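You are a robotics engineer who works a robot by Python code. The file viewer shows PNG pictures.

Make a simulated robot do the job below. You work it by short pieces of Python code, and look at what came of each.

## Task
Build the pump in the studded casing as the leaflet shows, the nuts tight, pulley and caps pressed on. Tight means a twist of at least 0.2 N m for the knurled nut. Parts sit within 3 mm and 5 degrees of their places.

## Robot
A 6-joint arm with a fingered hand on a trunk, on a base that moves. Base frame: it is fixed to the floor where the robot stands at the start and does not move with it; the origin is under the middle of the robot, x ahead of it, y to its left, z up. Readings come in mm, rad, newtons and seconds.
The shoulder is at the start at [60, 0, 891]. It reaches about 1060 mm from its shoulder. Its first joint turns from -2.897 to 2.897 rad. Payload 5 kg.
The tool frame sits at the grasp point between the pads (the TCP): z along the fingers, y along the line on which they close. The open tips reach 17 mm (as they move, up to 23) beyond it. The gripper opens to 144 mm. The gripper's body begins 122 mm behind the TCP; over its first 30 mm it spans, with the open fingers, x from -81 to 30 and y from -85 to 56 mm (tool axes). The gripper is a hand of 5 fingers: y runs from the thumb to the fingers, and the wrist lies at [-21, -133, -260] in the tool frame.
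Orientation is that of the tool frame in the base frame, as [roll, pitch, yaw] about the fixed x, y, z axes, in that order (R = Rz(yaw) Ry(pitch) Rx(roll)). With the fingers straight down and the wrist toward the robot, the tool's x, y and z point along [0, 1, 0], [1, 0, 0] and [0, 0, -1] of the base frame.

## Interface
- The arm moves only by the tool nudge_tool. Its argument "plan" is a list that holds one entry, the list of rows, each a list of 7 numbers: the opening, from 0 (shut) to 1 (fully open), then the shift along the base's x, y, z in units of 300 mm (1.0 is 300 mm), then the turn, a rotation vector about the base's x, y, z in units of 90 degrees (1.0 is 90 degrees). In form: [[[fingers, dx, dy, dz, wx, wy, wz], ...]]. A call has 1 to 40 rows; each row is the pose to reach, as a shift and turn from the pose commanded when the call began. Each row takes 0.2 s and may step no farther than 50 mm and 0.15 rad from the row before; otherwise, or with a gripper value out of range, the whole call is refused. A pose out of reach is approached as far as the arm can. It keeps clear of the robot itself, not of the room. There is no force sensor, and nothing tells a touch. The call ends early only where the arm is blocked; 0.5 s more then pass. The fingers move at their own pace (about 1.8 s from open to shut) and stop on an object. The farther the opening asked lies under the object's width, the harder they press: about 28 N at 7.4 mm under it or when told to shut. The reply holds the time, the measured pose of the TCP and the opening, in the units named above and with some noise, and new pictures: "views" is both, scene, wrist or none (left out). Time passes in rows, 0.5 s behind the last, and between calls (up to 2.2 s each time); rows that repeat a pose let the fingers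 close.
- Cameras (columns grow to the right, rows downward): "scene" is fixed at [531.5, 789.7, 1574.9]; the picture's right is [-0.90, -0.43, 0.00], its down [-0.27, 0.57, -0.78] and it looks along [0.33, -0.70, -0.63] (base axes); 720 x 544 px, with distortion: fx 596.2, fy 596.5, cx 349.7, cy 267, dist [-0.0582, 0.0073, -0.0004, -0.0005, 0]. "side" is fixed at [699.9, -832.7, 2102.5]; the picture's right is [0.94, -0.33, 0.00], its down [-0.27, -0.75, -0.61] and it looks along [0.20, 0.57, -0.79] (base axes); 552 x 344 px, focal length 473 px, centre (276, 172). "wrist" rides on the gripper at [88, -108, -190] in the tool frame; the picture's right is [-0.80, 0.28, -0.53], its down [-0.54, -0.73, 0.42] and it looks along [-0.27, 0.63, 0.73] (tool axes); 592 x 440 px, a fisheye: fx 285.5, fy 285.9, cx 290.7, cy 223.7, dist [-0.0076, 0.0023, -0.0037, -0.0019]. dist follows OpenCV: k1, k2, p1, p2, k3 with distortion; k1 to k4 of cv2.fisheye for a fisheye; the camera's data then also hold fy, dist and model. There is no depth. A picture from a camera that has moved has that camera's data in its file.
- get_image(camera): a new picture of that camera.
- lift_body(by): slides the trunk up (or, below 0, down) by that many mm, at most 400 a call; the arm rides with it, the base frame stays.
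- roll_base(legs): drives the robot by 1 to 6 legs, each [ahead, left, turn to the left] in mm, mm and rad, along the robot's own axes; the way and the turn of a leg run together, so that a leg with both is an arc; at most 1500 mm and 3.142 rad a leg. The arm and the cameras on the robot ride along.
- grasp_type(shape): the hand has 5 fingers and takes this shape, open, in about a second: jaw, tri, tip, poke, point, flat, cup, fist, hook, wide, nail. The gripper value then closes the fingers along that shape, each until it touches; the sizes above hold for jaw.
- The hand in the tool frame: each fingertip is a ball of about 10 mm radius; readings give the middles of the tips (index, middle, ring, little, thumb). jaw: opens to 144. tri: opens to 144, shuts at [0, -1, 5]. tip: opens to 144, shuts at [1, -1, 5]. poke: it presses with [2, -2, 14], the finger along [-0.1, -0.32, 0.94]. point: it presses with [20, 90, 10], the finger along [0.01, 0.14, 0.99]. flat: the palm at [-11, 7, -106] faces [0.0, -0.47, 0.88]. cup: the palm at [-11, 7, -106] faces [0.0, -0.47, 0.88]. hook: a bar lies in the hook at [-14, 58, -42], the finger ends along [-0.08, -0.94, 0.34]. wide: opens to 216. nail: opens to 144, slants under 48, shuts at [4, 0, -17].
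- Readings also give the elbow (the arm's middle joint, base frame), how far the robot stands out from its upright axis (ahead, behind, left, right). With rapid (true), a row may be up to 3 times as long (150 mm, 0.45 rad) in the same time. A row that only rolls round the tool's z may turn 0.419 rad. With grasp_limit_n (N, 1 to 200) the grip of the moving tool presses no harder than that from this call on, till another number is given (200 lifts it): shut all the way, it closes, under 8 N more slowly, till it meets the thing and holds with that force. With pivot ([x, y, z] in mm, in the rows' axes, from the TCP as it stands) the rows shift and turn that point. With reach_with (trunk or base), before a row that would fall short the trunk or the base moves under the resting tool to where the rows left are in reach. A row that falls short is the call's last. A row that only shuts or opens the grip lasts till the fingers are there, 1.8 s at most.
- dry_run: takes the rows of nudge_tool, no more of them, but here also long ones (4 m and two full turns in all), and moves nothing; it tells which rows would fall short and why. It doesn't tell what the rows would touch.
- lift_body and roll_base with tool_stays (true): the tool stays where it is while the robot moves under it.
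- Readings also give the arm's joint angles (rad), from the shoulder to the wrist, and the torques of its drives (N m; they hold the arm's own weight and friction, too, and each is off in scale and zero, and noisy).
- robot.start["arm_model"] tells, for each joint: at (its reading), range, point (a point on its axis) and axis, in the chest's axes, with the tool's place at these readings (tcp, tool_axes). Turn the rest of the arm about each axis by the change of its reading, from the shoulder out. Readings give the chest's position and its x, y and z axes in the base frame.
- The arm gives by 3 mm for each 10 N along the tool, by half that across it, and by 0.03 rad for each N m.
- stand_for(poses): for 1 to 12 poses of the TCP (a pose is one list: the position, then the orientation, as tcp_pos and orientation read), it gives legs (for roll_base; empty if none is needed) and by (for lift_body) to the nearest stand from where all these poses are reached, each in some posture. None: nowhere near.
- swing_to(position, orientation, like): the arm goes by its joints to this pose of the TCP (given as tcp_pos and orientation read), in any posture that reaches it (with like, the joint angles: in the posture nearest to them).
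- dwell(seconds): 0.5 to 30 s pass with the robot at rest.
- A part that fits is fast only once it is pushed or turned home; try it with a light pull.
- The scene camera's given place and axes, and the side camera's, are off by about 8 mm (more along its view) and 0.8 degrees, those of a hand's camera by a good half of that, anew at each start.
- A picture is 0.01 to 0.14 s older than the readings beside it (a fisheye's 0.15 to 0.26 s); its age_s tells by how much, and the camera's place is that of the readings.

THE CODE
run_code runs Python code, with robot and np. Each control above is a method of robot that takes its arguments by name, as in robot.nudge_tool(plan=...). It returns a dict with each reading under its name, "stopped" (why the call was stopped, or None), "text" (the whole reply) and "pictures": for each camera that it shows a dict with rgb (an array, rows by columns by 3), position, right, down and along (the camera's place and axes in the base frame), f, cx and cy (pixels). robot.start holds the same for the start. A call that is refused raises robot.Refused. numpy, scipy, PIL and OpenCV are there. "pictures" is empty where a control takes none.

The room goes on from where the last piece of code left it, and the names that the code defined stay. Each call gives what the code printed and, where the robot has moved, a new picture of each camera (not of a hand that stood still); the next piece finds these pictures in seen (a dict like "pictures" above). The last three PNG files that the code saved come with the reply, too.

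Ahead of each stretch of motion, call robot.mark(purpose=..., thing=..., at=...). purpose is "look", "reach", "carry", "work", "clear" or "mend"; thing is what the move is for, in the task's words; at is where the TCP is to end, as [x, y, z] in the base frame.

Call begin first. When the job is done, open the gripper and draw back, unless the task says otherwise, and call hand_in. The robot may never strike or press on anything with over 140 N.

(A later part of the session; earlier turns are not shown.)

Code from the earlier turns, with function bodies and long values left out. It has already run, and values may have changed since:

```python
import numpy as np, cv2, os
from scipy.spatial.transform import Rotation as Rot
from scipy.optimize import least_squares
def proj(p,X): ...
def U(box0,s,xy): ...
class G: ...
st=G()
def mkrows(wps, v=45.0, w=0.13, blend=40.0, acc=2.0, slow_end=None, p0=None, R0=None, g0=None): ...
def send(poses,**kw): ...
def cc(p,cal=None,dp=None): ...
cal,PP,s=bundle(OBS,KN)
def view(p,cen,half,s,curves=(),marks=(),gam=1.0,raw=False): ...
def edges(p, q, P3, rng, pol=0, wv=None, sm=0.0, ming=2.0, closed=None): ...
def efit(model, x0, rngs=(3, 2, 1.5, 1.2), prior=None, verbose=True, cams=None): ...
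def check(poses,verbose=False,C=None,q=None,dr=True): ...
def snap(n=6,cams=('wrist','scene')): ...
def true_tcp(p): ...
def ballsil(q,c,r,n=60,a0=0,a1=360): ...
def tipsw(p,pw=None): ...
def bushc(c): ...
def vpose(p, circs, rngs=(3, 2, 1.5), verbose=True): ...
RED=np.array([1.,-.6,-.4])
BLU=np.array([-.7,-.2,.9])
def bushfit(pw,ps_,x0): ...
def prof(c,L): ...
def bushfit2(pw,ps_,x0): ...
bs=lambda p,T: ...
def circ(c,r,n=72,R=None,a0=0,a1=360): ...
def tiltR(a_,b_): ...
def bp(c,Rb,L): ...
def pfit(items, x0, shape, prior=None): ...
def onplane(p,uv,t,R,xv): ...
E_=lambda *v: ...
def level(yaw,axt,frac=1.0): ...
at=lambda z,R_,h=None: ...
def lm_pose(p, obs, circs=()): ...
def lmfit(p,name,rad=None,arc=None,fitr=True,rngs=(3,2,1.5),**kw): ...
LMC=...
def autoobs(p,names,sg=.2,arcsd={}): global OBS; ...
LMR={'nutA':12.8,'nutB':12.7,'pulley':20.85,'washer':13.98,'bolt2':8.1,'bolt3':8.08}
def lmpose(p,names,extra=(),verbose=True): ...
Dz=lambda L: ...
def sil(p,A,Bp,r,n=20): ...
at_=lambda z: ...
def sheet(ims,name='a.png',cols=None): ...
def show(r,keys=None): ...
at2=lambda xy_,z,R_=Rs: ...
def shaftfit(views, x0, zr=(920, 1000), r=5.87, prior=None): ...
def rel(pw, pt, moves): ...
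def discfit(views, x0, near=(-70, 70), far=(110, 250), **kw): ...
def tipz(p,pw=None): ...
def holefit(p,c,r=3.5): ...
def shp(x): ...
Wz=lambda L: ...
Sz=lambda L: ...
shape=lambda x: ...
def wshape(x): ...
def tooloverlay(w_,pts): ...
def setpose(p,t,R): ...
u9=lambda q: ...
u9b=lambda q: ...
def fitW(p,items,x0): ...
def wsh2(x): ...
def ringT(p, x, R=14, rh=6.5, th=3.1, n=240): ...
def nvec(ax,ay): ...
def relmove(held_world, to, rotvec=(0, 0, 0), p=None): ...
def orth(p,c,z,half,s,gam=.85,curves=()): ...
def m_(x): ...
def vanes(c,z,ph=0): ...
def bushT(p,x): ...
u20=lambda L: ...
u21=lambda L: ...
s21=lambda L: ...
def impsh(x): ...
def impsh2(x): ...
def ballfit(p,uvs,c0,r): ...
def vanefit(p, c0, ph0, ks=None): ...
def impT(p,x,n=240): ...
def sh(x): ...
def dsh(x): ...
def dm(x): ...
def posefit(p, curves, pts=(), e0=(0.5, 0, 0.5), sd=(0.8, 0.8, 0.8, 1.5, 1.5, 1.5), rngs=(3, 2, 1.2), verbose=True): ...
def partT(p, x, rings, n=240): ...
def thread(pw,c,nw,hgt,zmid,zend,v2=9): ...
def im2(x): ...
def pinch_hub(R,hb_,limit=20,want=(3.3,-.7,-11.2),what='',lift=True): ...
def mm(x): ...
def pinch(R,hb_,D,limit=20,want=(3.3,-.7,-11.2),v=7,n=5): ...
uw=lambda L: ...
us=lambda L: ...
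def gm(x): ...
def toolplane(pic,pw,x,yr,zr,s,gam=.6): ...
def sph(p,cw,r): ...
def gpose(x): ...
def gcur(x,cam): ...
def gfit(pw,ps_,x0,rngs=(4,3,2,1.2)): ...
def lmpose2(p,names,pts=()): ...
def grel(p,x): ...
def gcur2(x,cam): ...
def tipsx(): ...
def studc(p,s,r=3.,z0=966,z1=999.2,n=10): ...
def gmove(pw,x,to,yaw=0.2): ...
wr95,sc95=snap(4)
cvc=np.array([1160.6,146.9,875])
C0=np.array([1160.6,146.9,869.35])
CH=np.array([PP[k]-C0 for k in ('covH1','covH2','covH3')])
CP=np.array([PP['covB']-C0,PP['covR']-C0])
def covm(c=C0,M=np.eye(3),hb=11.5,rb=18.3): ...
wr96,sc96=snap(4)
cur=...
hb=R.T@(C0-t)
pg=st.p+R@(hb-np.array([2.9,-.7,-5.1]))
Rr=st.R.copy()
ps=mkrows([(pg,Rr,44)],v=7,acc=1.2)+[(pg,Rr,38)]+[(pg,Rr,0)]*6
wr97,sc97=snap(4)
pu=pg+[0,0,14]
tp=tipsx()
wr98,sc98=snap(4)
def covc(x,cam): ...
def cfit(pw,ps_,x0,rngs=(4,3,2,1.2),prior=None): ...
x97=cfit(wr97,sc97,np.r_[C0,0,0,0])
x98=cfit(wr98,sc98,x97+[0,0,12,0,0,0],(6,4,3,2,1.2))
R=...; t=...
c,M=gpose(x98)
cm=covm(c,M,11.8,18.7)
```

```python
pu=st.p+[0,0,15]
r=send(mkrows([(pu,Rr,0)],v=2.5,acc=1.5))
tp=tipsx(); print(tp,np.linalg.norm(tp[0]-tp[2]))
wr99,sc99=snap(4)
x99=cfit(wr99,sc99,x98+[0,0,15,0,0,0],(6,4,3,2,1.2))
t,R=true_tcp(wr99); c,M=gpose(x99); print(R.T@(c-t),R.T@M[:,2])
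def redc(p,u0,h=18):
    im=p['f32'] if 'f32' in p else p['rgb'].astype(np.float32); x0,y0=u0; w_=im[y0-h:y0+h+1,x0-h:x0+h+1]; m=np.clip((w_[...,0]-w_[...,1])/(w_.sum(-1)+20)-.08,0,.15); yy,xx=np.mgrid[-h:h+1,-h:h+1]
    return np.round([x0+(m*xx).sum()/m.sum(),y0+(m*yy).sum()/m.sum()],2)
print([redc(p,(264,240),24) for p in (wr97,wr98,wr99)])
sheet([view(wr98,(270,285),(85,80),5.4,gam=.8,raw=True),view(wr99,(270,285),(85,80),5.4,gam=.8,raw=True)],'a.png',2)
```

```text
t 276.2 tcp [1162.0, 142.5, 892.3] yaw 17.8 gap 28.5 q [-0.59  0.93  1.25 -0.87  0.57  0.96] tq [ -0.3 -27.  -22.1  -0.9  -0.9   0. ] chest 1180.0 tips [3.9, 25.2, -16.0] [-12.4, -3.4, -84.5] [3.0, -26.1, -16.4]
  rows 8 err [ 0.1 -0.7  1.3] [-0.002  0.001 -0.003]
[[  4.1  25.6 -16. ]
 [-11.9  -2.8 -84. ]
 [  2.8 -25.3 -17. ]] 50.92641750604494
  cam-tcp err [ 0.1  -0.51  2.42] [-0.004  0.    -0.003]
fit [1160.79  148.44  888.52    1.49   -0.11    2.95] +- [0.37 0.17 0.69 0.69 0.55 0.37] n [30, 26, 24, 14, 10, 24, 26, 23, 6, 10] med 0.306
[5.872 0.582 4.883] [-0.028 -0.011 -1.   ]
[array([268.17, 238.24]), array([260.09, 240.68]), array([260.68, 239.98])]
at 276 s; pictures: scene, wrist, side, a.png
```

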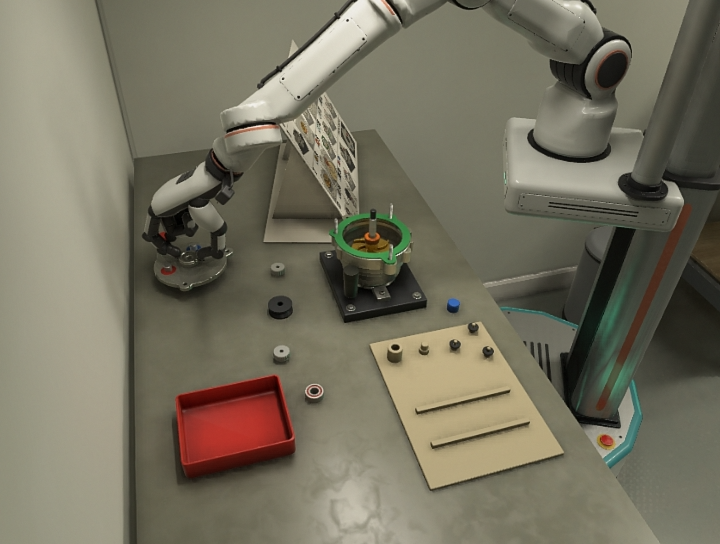

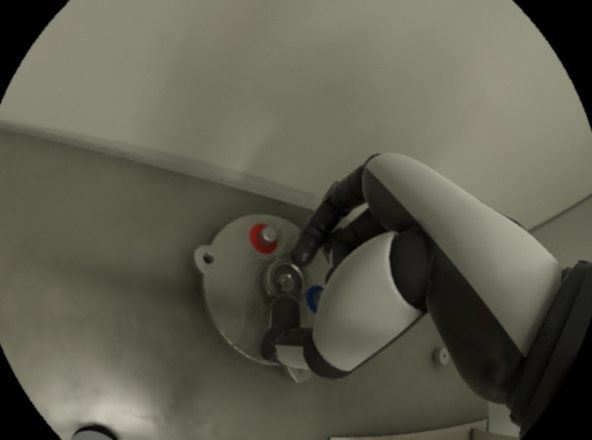

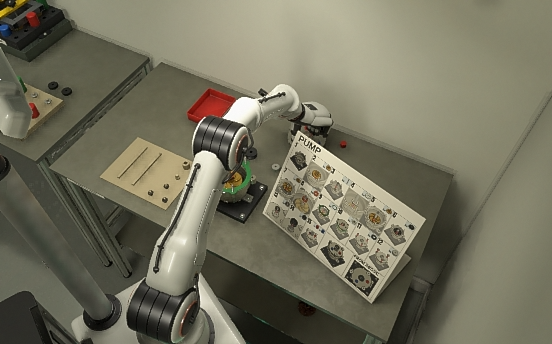

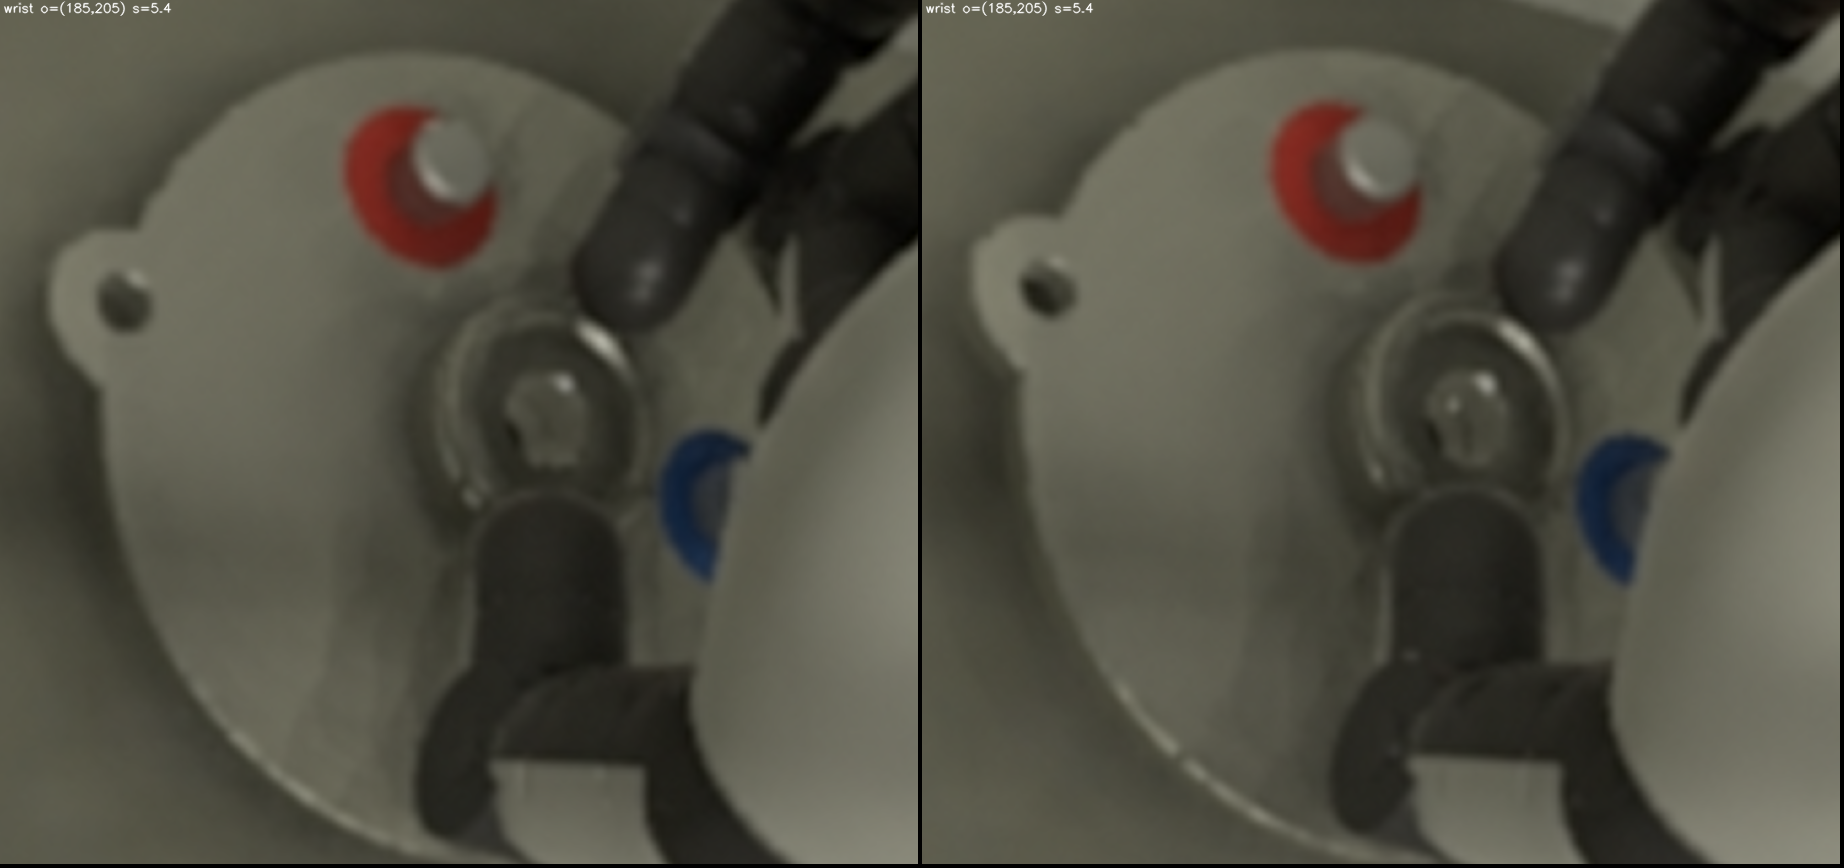

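```python
c,M=gpose([*x99[:3],0.7,0,x99[5]]); D=Rot.from_euler('z',-95.1,degrees=True).as_matrix()@M.T
pT,RT=relmove(c+[0,0,1.0],[852.5,23.0,1036],Rot.from_matrix(D).as_rotvec(),wr99); pT+=[-.5,0,1.5]
print(pT,RT.round(2))
R0_=st.R.copy(); f=lambda a:Rot.from_rotvec(Rot.from_matrix(RT@R0_.T).as_rotvec()*a).as_matrix()@R0_
ps=mkrows([((1110,150,960),f(.2),0),((1000,128,1052),f(.6),0),(pT+[0,0,9],RT,0),(pT,RT,0)],v=26,w=.1,blend=[50,60,5],acc=3.5,slow_end=(8,6))
check(ps)
print(np.array([p for p,_,_ in ps]).round(0).tolist())
r=send(ps+[ps[-1]])
tp=tipsx(); print(tp,np.linalg.norm(tp[0]-tp[2]))
wr100,sc100=snap(4)
print(redc(wr100,(264,240),24))
cm=covm(np.array([852.5,23,1036]),Rot.from_euler('z',-95.1,degrees=True).as_matrix(),11.8,18.7)
sheet([view(wr100,(280,290),(100,95),4.5,cm,gam=.8),view(sc100,(852,23,1020),(60,55),7.7,cm,gam=.8)],'a.png',2)
```

```text
[ 846.08    23.074 1039.055] [[ 0.98  0.17 -0.01]
 [ 0.17 -0.98  0.  ]
 [-0.01 -0.   -1.  ]]
n 24 min clear [44 58 36] max dq 0.12 min|q6| 0.58 q end [-0.97  0.56  0.    1.49 -0.98  2.04  2.  ]
every row is in reach
[[1160.0, 143.0, 894.0], [1154.0, 144.0, 902.0], [1143.0, 146.0, 916.0], [1129.0, 147.0, 935.0], [1114.0, 148.0, 952.0], [1099.0, 147.0, 968.0], [1083.0, 144.0, 982.0], [1068.0, 142.0, 995.0], [1052.0, 138.0, 1008.0], [1037.0, 135.0, 1021.0], [1020.0, 130.0, 1032.0], [1002.0, 123.0, 1041.0], [984.0, 114.0, 1047.0], [964.0, 103.0, 1050.0], [943.0, 89.0, 1051.0], [922.0, 75.0, 1050.0], [901.0, 61.0, 1049.0], [881.0, 47.0, 1049.0], [863.0, 35.0, 1048.0], [852.0, 27.0, 1048.0], [847.0, 24.0, 1046.0], [846.0, 23.0, 1042.0], [846.0, 23.0, 1040.0], [846.0, 23.0, 1039.0]]
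t 281.2 tcp [847.0, 24.0, 1041.2] yaw -80.1 gap 28.4 q [-0.96  0.56  1.49 -0.98  2.05  1.99] tq [ -0.4 -20.7 -17.6  -1.1   0.6   0. ] chest 1179.6 tips [3.9, 25.2, -16.0] [-12.4, -3.4, -84.5] [3.0, -26.1, -16.4]
  rows 25 err [0.9 0.9 2.1] [-0.003  0.006 -0.002]
[[  4.4  25.2 -16.1]
 [-11.7  -3.1 -84.8]
 [  3.2 -25.8 -16.9]] 51.0203880816287
  cam-tcp err [-0.   -0.07  2.27] [-0.004  0.004  0.001]
[260.69 239.23]
at 281 s; pictures: scene, wrist, side, a.png
```

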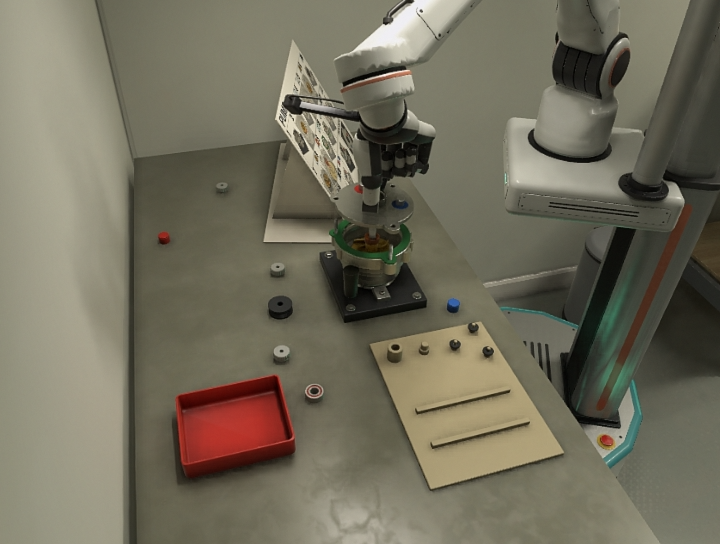

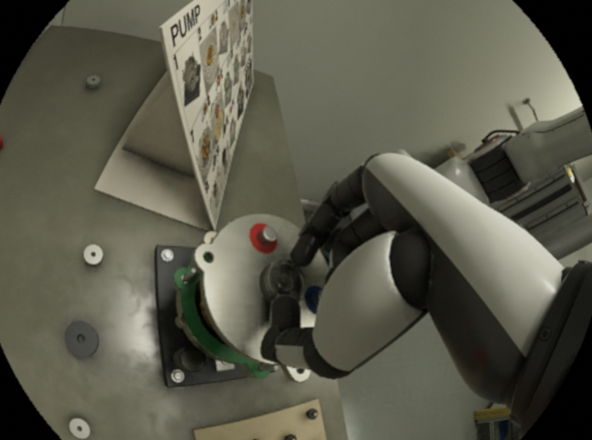

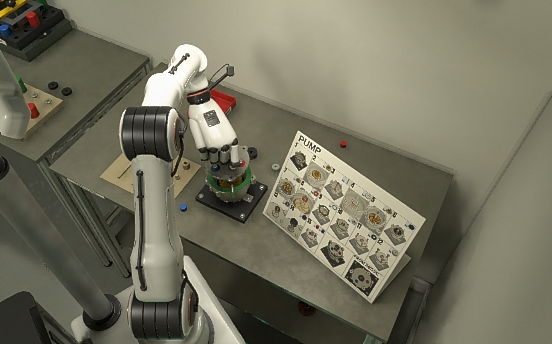

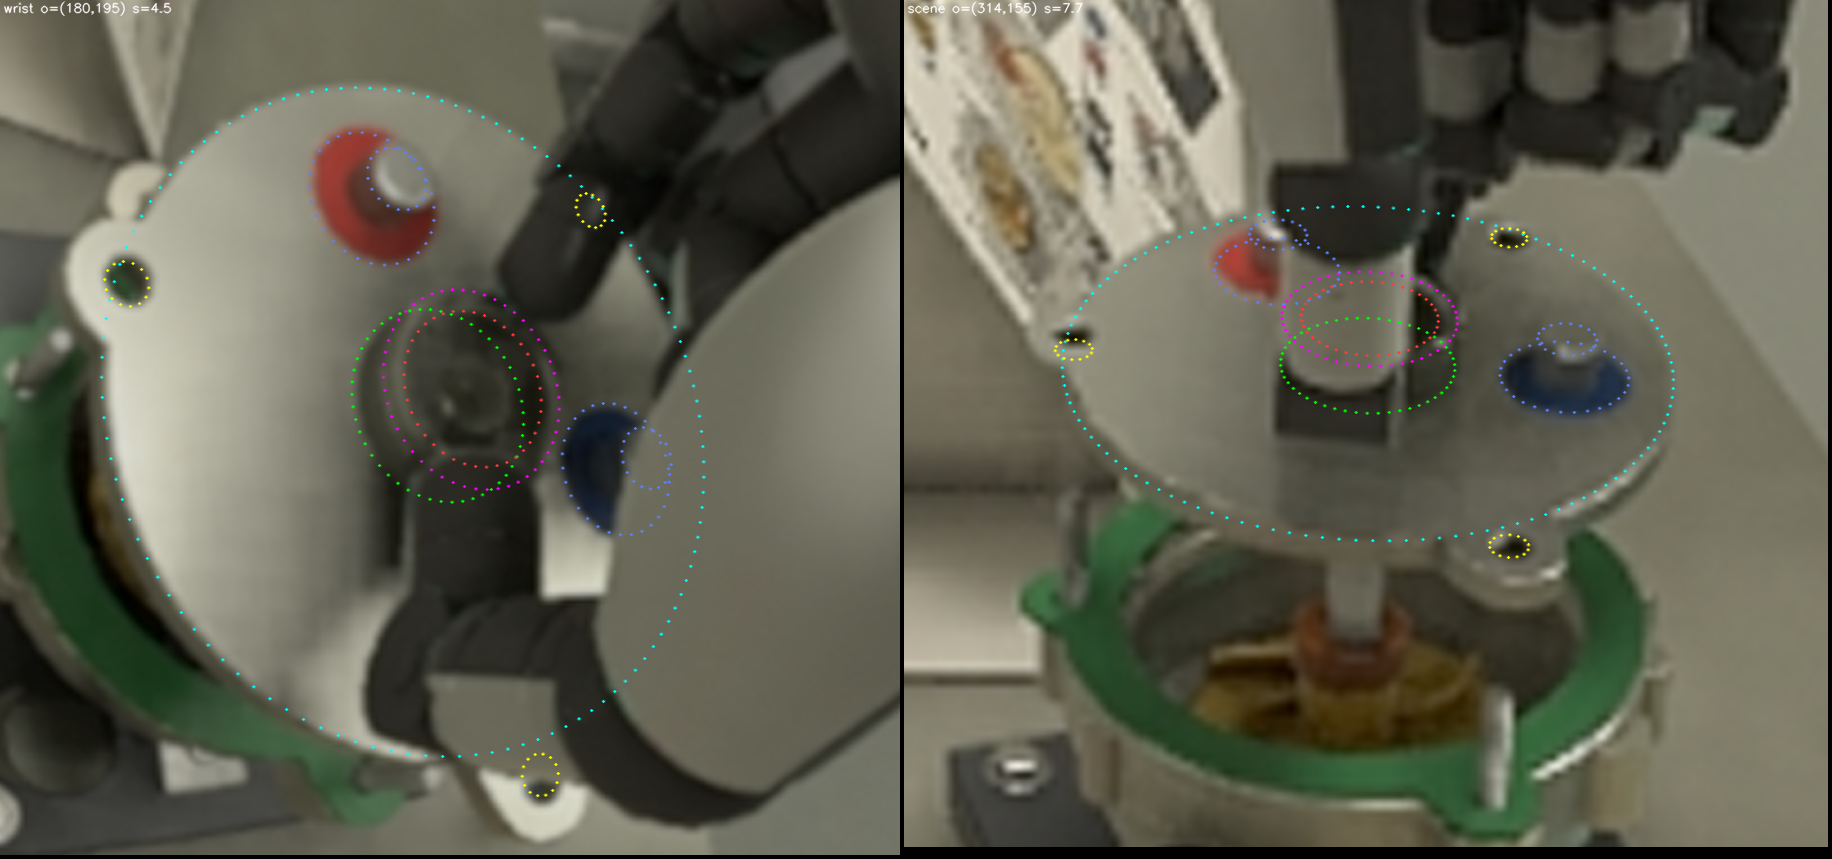

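```python
LMC['bolt1']=LMC['bolt3']; LMR['bolt1']=8.08; LMC['nutC']=LMC['nutA']; LMR['nutC']=12.75
lmpose(wr100,['nutA','nutB','pulley','bolt1','bolt3','nutC'])
def covc2(x,cam):
    c,M=gpose(x); f=lambda v:c+M@np.array(v,float)
    if cam=='w': return [dict(P=circ(c,66,20,M,40,95)),dict(P=circ(c,66,26,M,130,200)),dict(P=circ(f(CP[1]),14,24,M,30,250),wv=RED),dict(P=circ(f(CH[2]),3.8,14,M),w=2),dict(P=circ(f(CH[2]),10.9,12,M,60,175)),dict(P=circ(f(CP[0]),14,10,M,70,190),wv=BLU),dict(P=circ(f(CH[1]),10.9,10,M,190,290))]
    return [dict(P=circ(f(CP[1]),14,10,M,60,190),wv=RED),dict(P=circ(f(CP[0]),14,24,M,60,310),wv=BLU)]
def cfit2(pw,ps_,x0,hp,rngs=(3,2,1.2)):
    x=np.array(x0,float); qs=cc(ps_)
    for rg in rngs:
        E=[]
        for p,cam in ((pw,'w'),(ps_,'s')):
            q=cc(p)
            for d in covc2(x,cam):
                e,n_,ok,pk=edges(p,q,d['P'],rg,0,d.get('wv'),ming=2.); E.append((q,e,n_,ok,d.get('w',1)))
        def f(x):
            cs=covc2(x,'w')+covc2(x,'s'); c,M=gpose(x)
            r=[(((proj(q,d['P'])-e)*n_).sum(1)*w_)[ok] for d,(q,e,n_,ok,w_) in zip(cs,E)]
            r+=[(proj(qs,c+M@CH[k])[0]-uv)*3 for k,uv in hp]
            return np.concatenate(r)
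        s=least_squares(f,x,loss='soft_l1',f_scale=.3); x=s.x
    print('cover',x.round(2),'hole res',(s.fun[-2*len(hp):]/3).round(2),'med',np.median(np.abs(s.fun)).round(2)); return x
c=np.array([852.5,23,1037]); M=Rot.from_euler('z',-95.1,degrees=True).as_matrix()
sheet([view(sc100,c+M@CH[k],9,30,gam=.9) for k in range(3)]+[view(sc95,np.array([1160.6,146.9,869.35])+CH[k],9,30,[circ(C0+CH[k],4,30)],gam=.9) for k in range(3)],'a.png',3)
```

```text
dp [-0.98 -0.34 -0.65 -2.43  0.42 -0.29] res [ 0.2 -0.1 -0.   0.5 -0.2 -0.4  0.6  0.5 -0.1 -0.1 -0.  -0.1] true-cmd [-0.98 -0.41  1.62]
at 281 s; pictures: a.png
```

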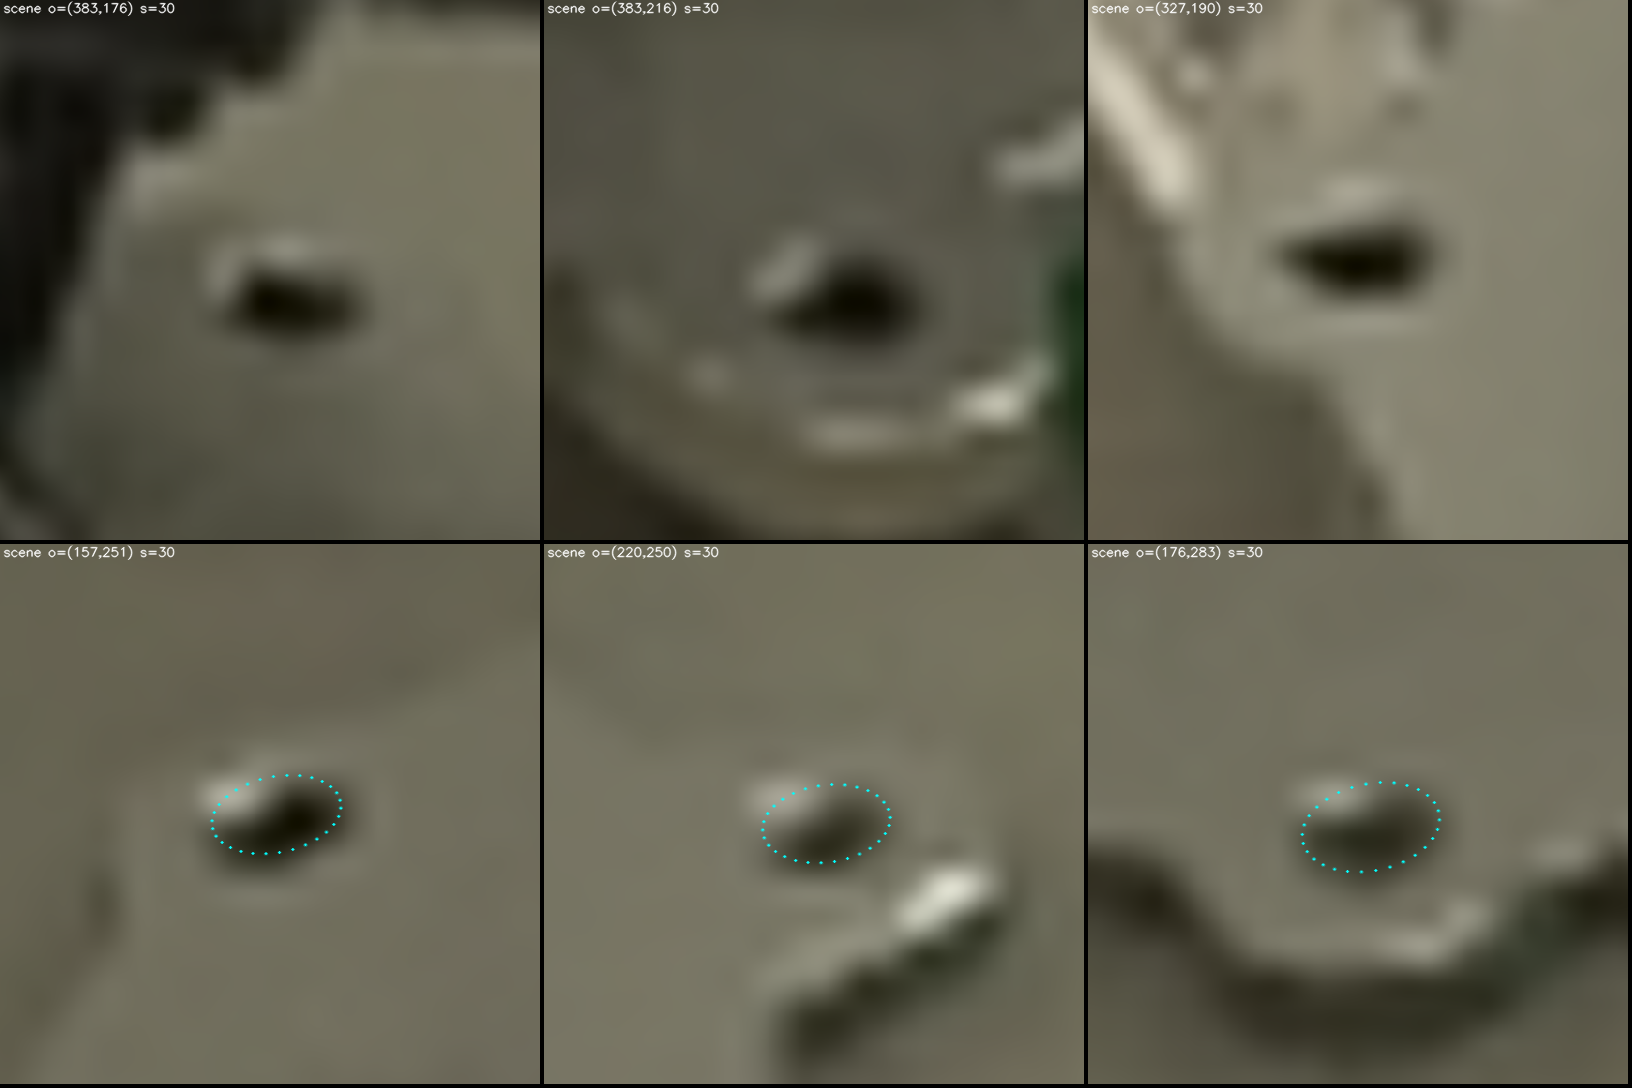

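```python
hp=[(0,U((383,176),30,(290,292))),(1,U((383,216),30,(294,294))),(2,U((327,190),30,(268,248)))]
x100=cfit2(wr100,sc100,[852.5,23,1037,0,0,-95.1],hp)
c,M=gpose(x100); t,R=true_tcp(wr100); print(R.T@(c-t),R.T@M[:,2])
cm=covm(c,M,11.8,18.7)
sc_=[circ(PP[k],3,14) for k in ('stud1','stud2','stud3')]
sheet([view(wr100,(260,300),(95,90),4.8,cm+[np.vstack(sc_)],gam=.8),view(sc100,(852,23,1020),(55,50),8.4,cm+[np.vstack(sc_)],gam=.8)],'a.png',2)
for k,s in ((0,'stud1'),(1,'stud2'),(2,'stud3')):
    print((Rot.from_euler('z',-95.1,degrees=True).apply(CH[k])+[852.5,23,0])[:2].round(2),PP[s][:2])
```

```text
cover [ 851.55   23.81 1037.88    1.35   -1.88  -95.03] hole res [ 0.22  0.36  0.23 -0.15  0.43  0.3 ] med 0.36
[ 6.602 -0.012  2.681] [-0.054  0.019 -0.998]
[845.45 -39.09] [845.962 -39.108]
[799.38  71.62] [799.277  71.507]
[911.41  46.15] [909.947  46.181]
at 281 s; pictures: a.png
```

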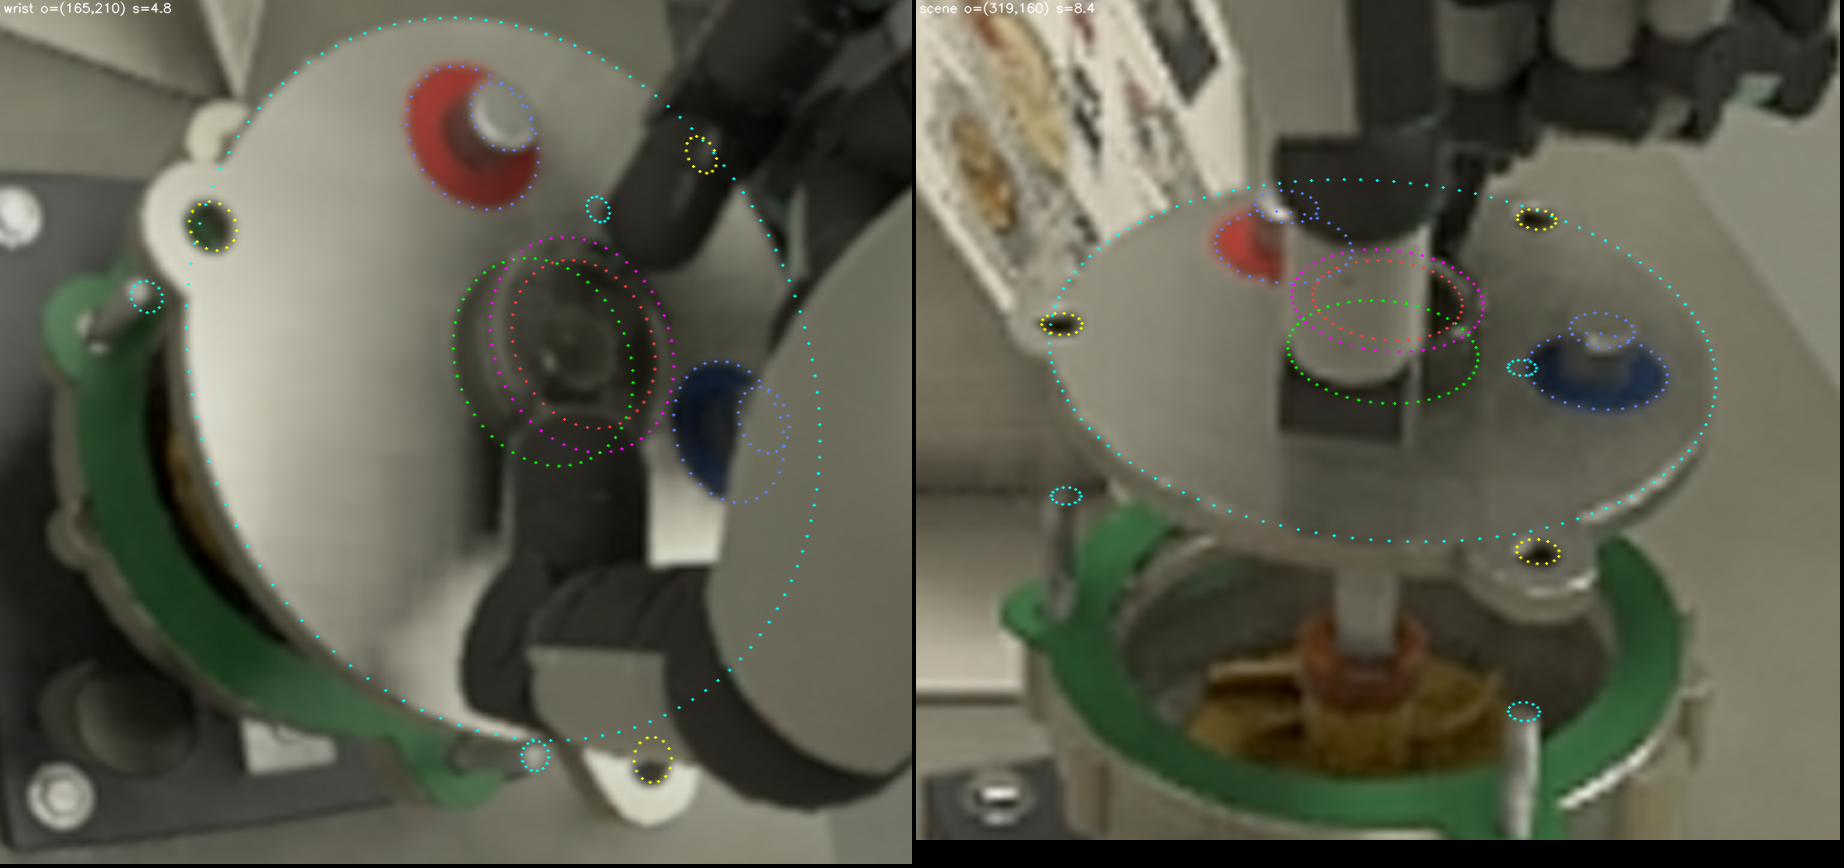

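```python
D=Rot.from_euler('z',-95.1,degrees=True).as_matrix()@M.T; rv=Rot.from_matrix(D).as_rotvec()*.9
pA,RA=relmove(c,[852.65,23.05,1033],rv,wr100); pB=pA-[0,0,1033-1007.5]
r=send(mkrows([(pA,RA,0),(pB,RA,0)],v=4,blend=1,acc=1.5)+[(pB,RA,0)])
tp=tipsx(); print(tp,np.linalg.norm(tp[0]-tp[2]))
wr101,sc101=snap(4); lmpose(wr101,['nutA','nutB','pulley','bolt1','bolt3','nutC'])
print(redc(wr101,(264,240),24))
c1=np.array([852.65,23.05,1007.5]); M1=Rot.from_euler('z',-95.1,degrees=True).as_matrix(); cm=covm(c1,M1,11.8,18.7)
sheet([view(wr101,(260,300),(95,90),4.8,cm,gam=.8),view(sc101,(852,23,1000),(55,45),8.4,cm,gam=.8)],'a.png',2)
sheet([view(sc101,c1+M1@CH[k],11,25,[circ(c1+M1@CH[k],4,24)],gam=.9) for k in range(3)]+[view(wr101,c1+M1@CH[k],16,17,[circ(c1+M1@CH[k],4,24),circ(np.r_[(c1+M1@CH[k])[:2],999.2],3,20)],gam=.9) for k in (1,2)],'b.png',3)
```

```text
t 284.0 tcp [846.4, 22.4, 1009.6] yaw -80.0 gap 27.1 q [-0.96  0.62  1.48 -0.95  2.01  2.  ] tq [  0.4 -19.4 -15.7  -0.9   0.5   0.1] chest 1179.6 tips [3.2, 25.6, -14.4] [-12.4, -3.4, -84.5] [4.9, -25.0, -17.1]
  rows 11 err [-0.9  0.   0.7] [-0.005 -0.004  0.001]
[[  2.8  25.5 -14.9]
 [-11.5  -3.  -84.7]
 [  5.3 -24.7 -17.7]] 50.34014302721041
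  cam-tcp err [-0.36  2.11  1.08] [-0.001 -0.005  0.003]
dp [-1.44 -2.29 -0.37 -5.26  0.15  1.03] res [ 0.1 -0.1 -0.   0.4 -0.1 -0.4  0.9  0.2 -0.  -0.1 -0.1 -0.1] true-cmd [-1.79 -0.18  0.71]
[262.   238.74]
at 284 s; pictures: scene, wrist, side, a.png, b.png
```

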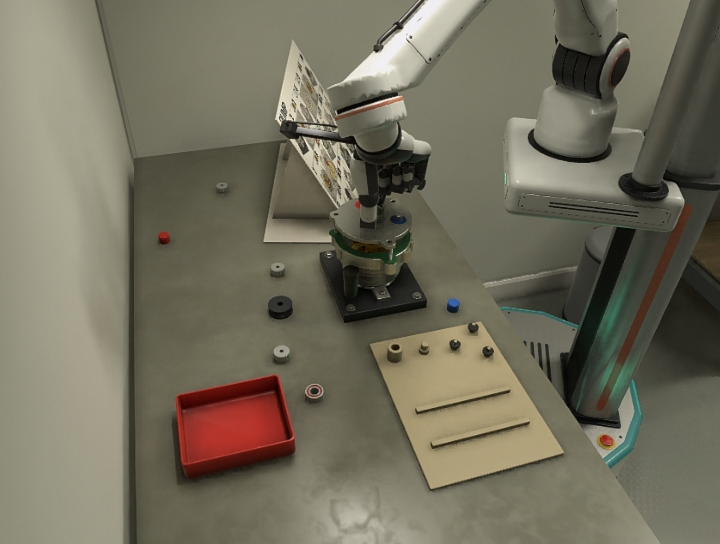

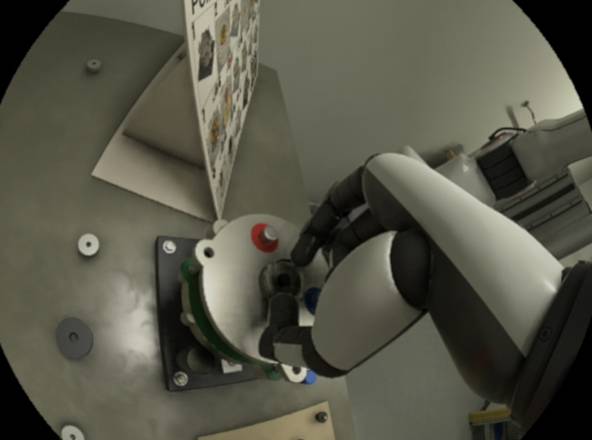

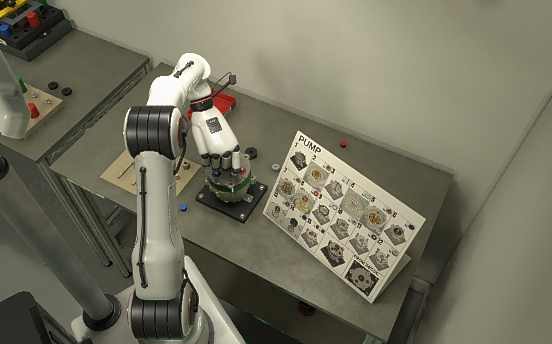

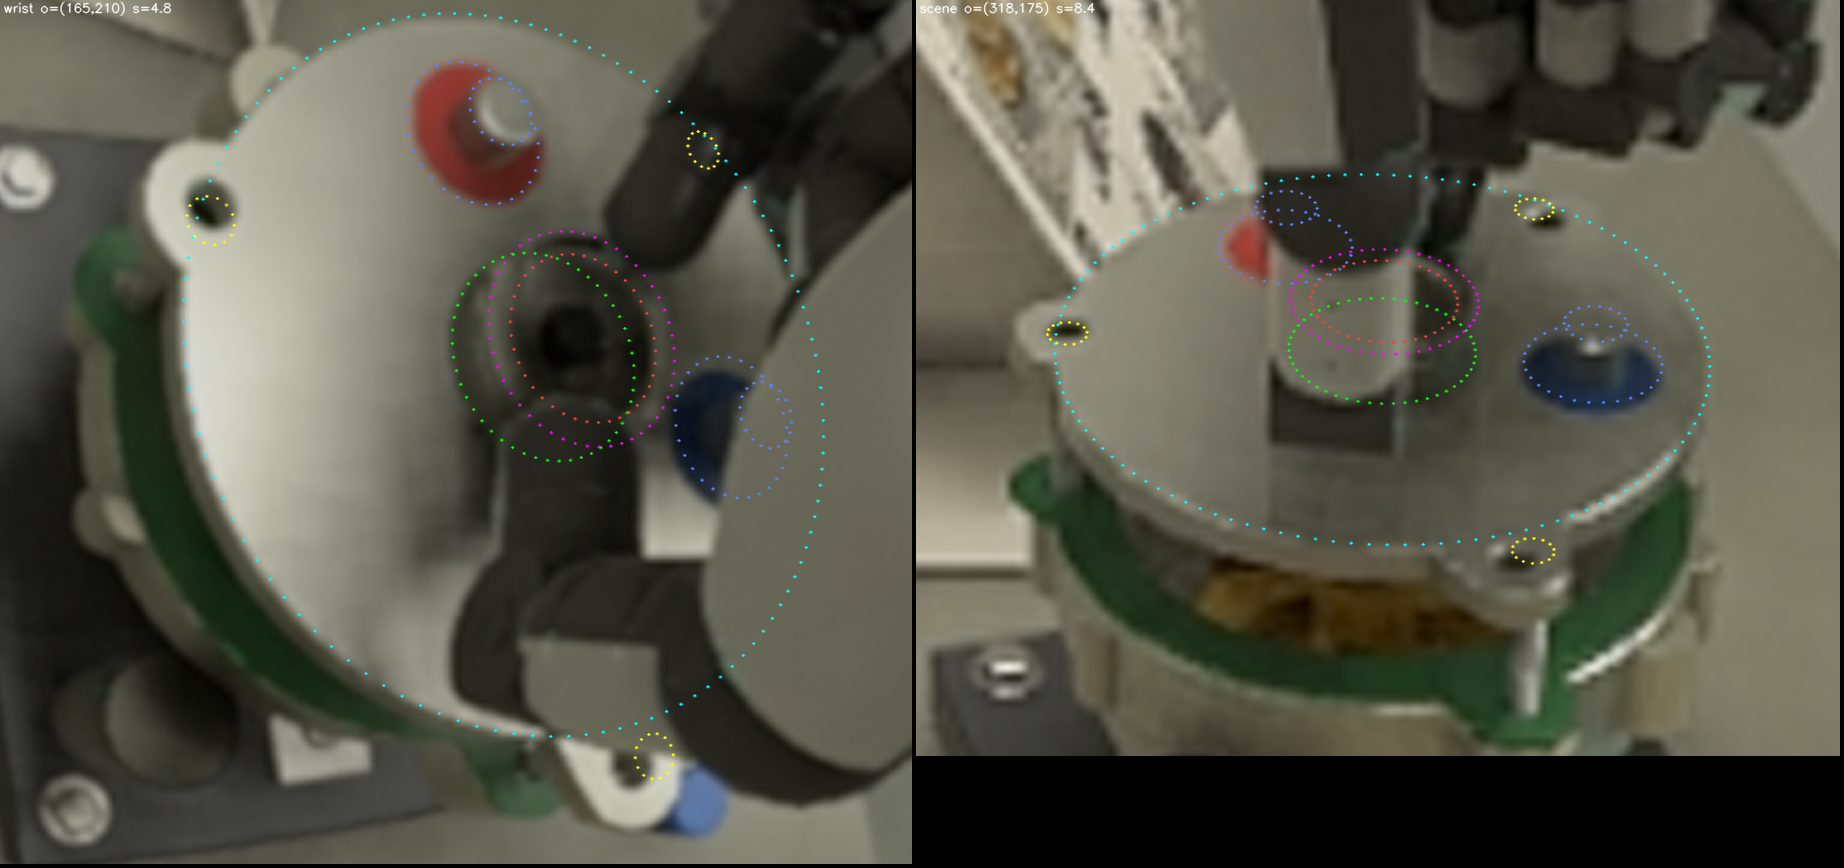

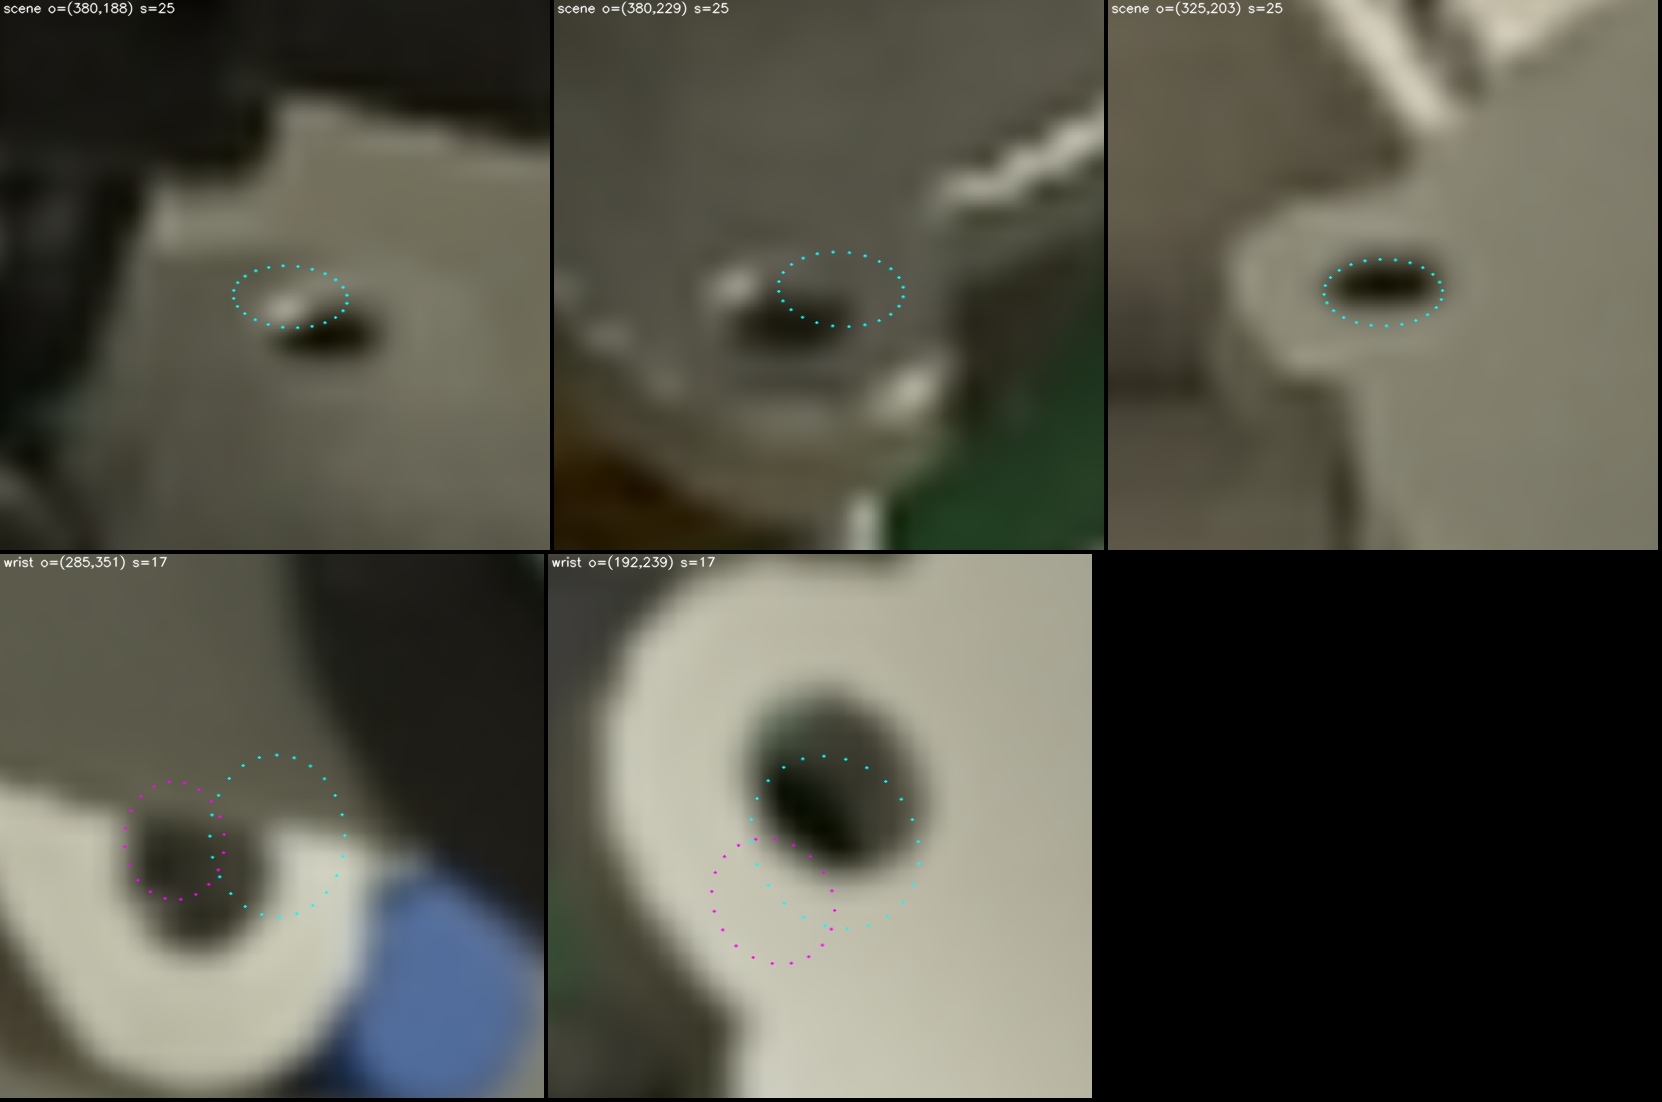

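```python
hp=[(0,U((380,188),25,(322,326))),(1,U((380,229),25,(790-554,316))),(2,U((325,203),25,(1385-1108,280)))]
x101=cfit2(wr101,sc101,[852.5,23,1006.5,0,0,-97.7],hp,(4,3,2,1.2))
c,M=gpose(x101); t,R=true_tcp(wr101); print(R.T@(c-t),R.T@M[:,2])
for k in range(3): print((c+M@CH[k]).round(1))
cm=covm(c,M,11.8,18.7)
sheet([view(wr101,(260,300),(95,90),4.8,cm,gam=.8),view(sc101,(852,23,1000),(55,45),8.4,cm,gam=.8)],'a.png',2)
```

```text
cover [ 852.51   22.99 1006.35    0.42    0.39  -98.21] hole res [ 0.42  0.16 -0.15 -0.39  0.25  0.04] med 0.35
[7.192 0.396 2.961] [-0.035  0.027 -0.999]
[ 842.1  -38.6 1006. ]
[ 802.1   74.4 1007.1]
[ 912.6   42.9 1006.1]
at 284 s; pictures: a.png
```

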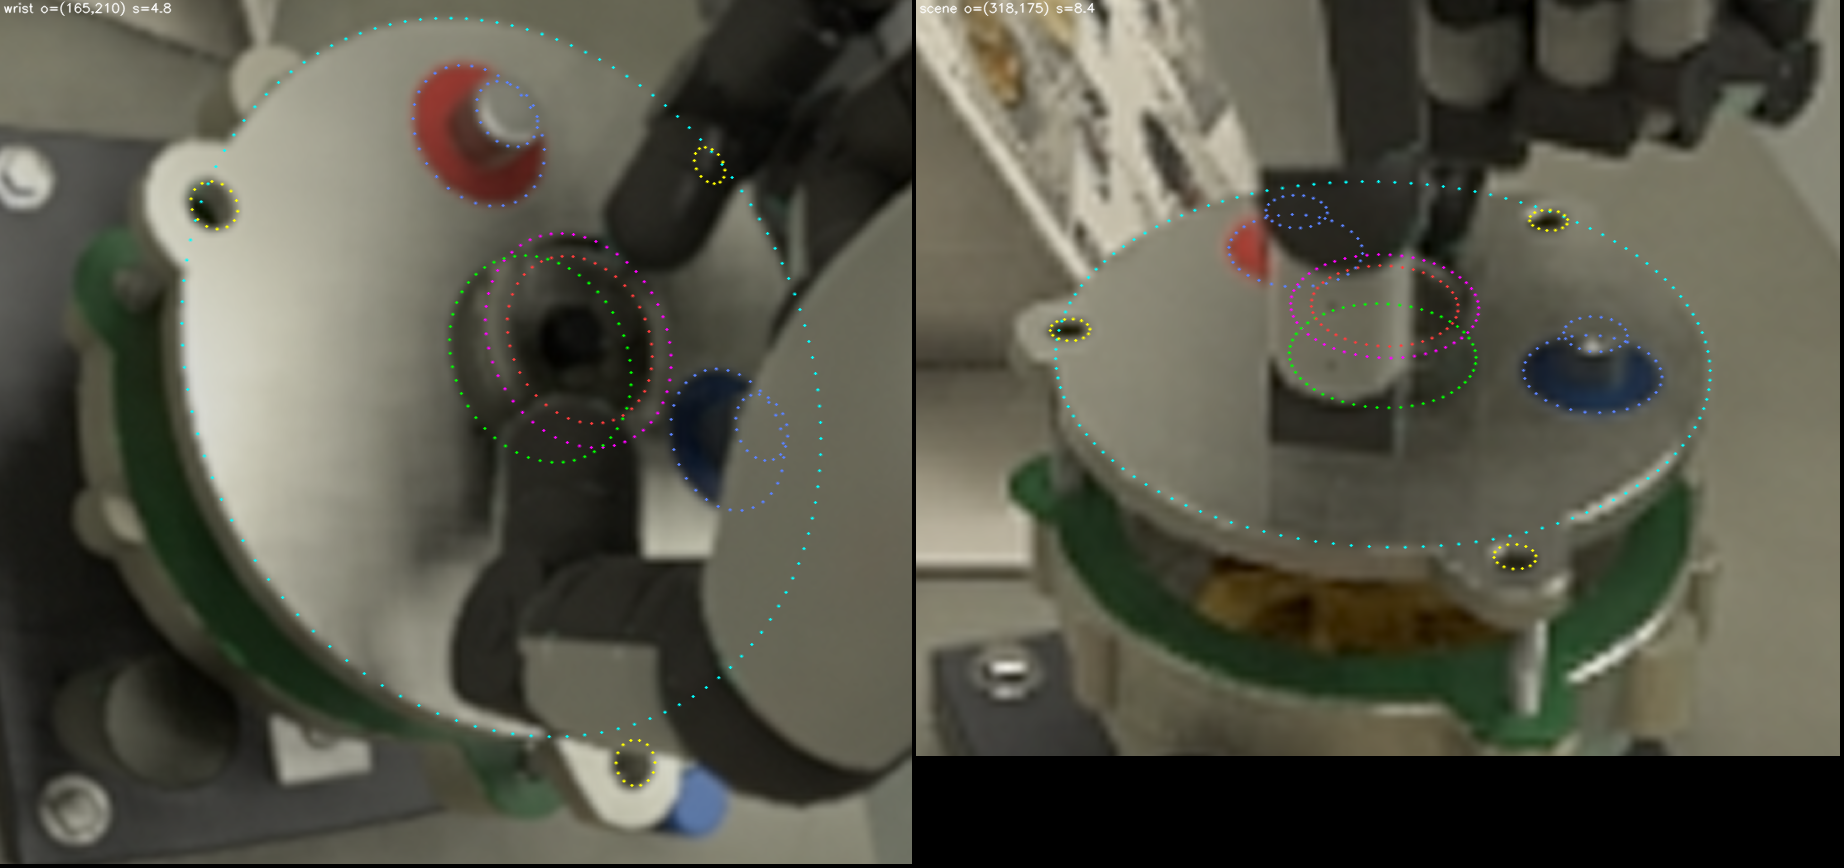

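```python
rv=np.array([0,0,np.radians(3.1)])
pA,RA=relmove(c,[852.6,23.05,c[2]+.3],rv,wr101); pB=pA-[0,0,7]
pH,RH=relmove(c,[852.55,23.0,c[2]+.3],rv*.5,wr101)
r=send([(pH,RH,0),(pA,RA,0),(pA,RA,0)]+mkrows([(pB,RA,0)],v=2,acc=1,p0=pA,R0=RA))
tp=tipsx(); print(tp,np.linalg.norm(tp[0]-tp[2]))
wr102,sc102=snap(3); lmpose(wr102,['nutA','nutB','pulley','bolt1','bolt3','nutC'])
c1=np.array([852.6,23.05,999.6]); cm=covm(c1,M1,11.8,18.7)
sheet([view(wr102,(260,300),(95,90),4.8,cm,gam=.8),view(sc102,(852,23,1000),(55,45),8.4,cm,gam=.8)],'a.png',2)
```

```text
t 286.1 tcp [847.5, 21.9, 1002.4] yaw -77.6 gap 27.4 q [-0.96  0.62  1.5  -0.94  1.97  2.  ] tq [ -0.2 -21.1 -16.9  -1.4   0.5   0.1] chest 1179.6 tips [4.0, 25.7, -14.4] [-12.4, -3.4, -84.5] [4.9, -25.0, -17.1]
  rows 8 err [ 0.1 -0.2  0.2] [-0.002  0.001 -0.01 ]
[[  4.2  26.  -15.7]
 [-11.5  -2.8 -84.4]
 [  5.6 -24.9 -17.4]] 50.9476201603176
  cam-tcp err [-0.27  0.7  -0.37] [-0.001  0.002 -0.005]
dp [-1.64 -1.3  -0.08 -1.71 -0.86 -0.05] res [ 0.1  0.2  0.   0.3 -0.1 -0.8  0.7  0.3 -0.2 -0.3 -0.  -0.2] true-cmd [-1.9  -0.6  -0.44]
at 286 s; pictures: scene, wrist, side, a.png
```

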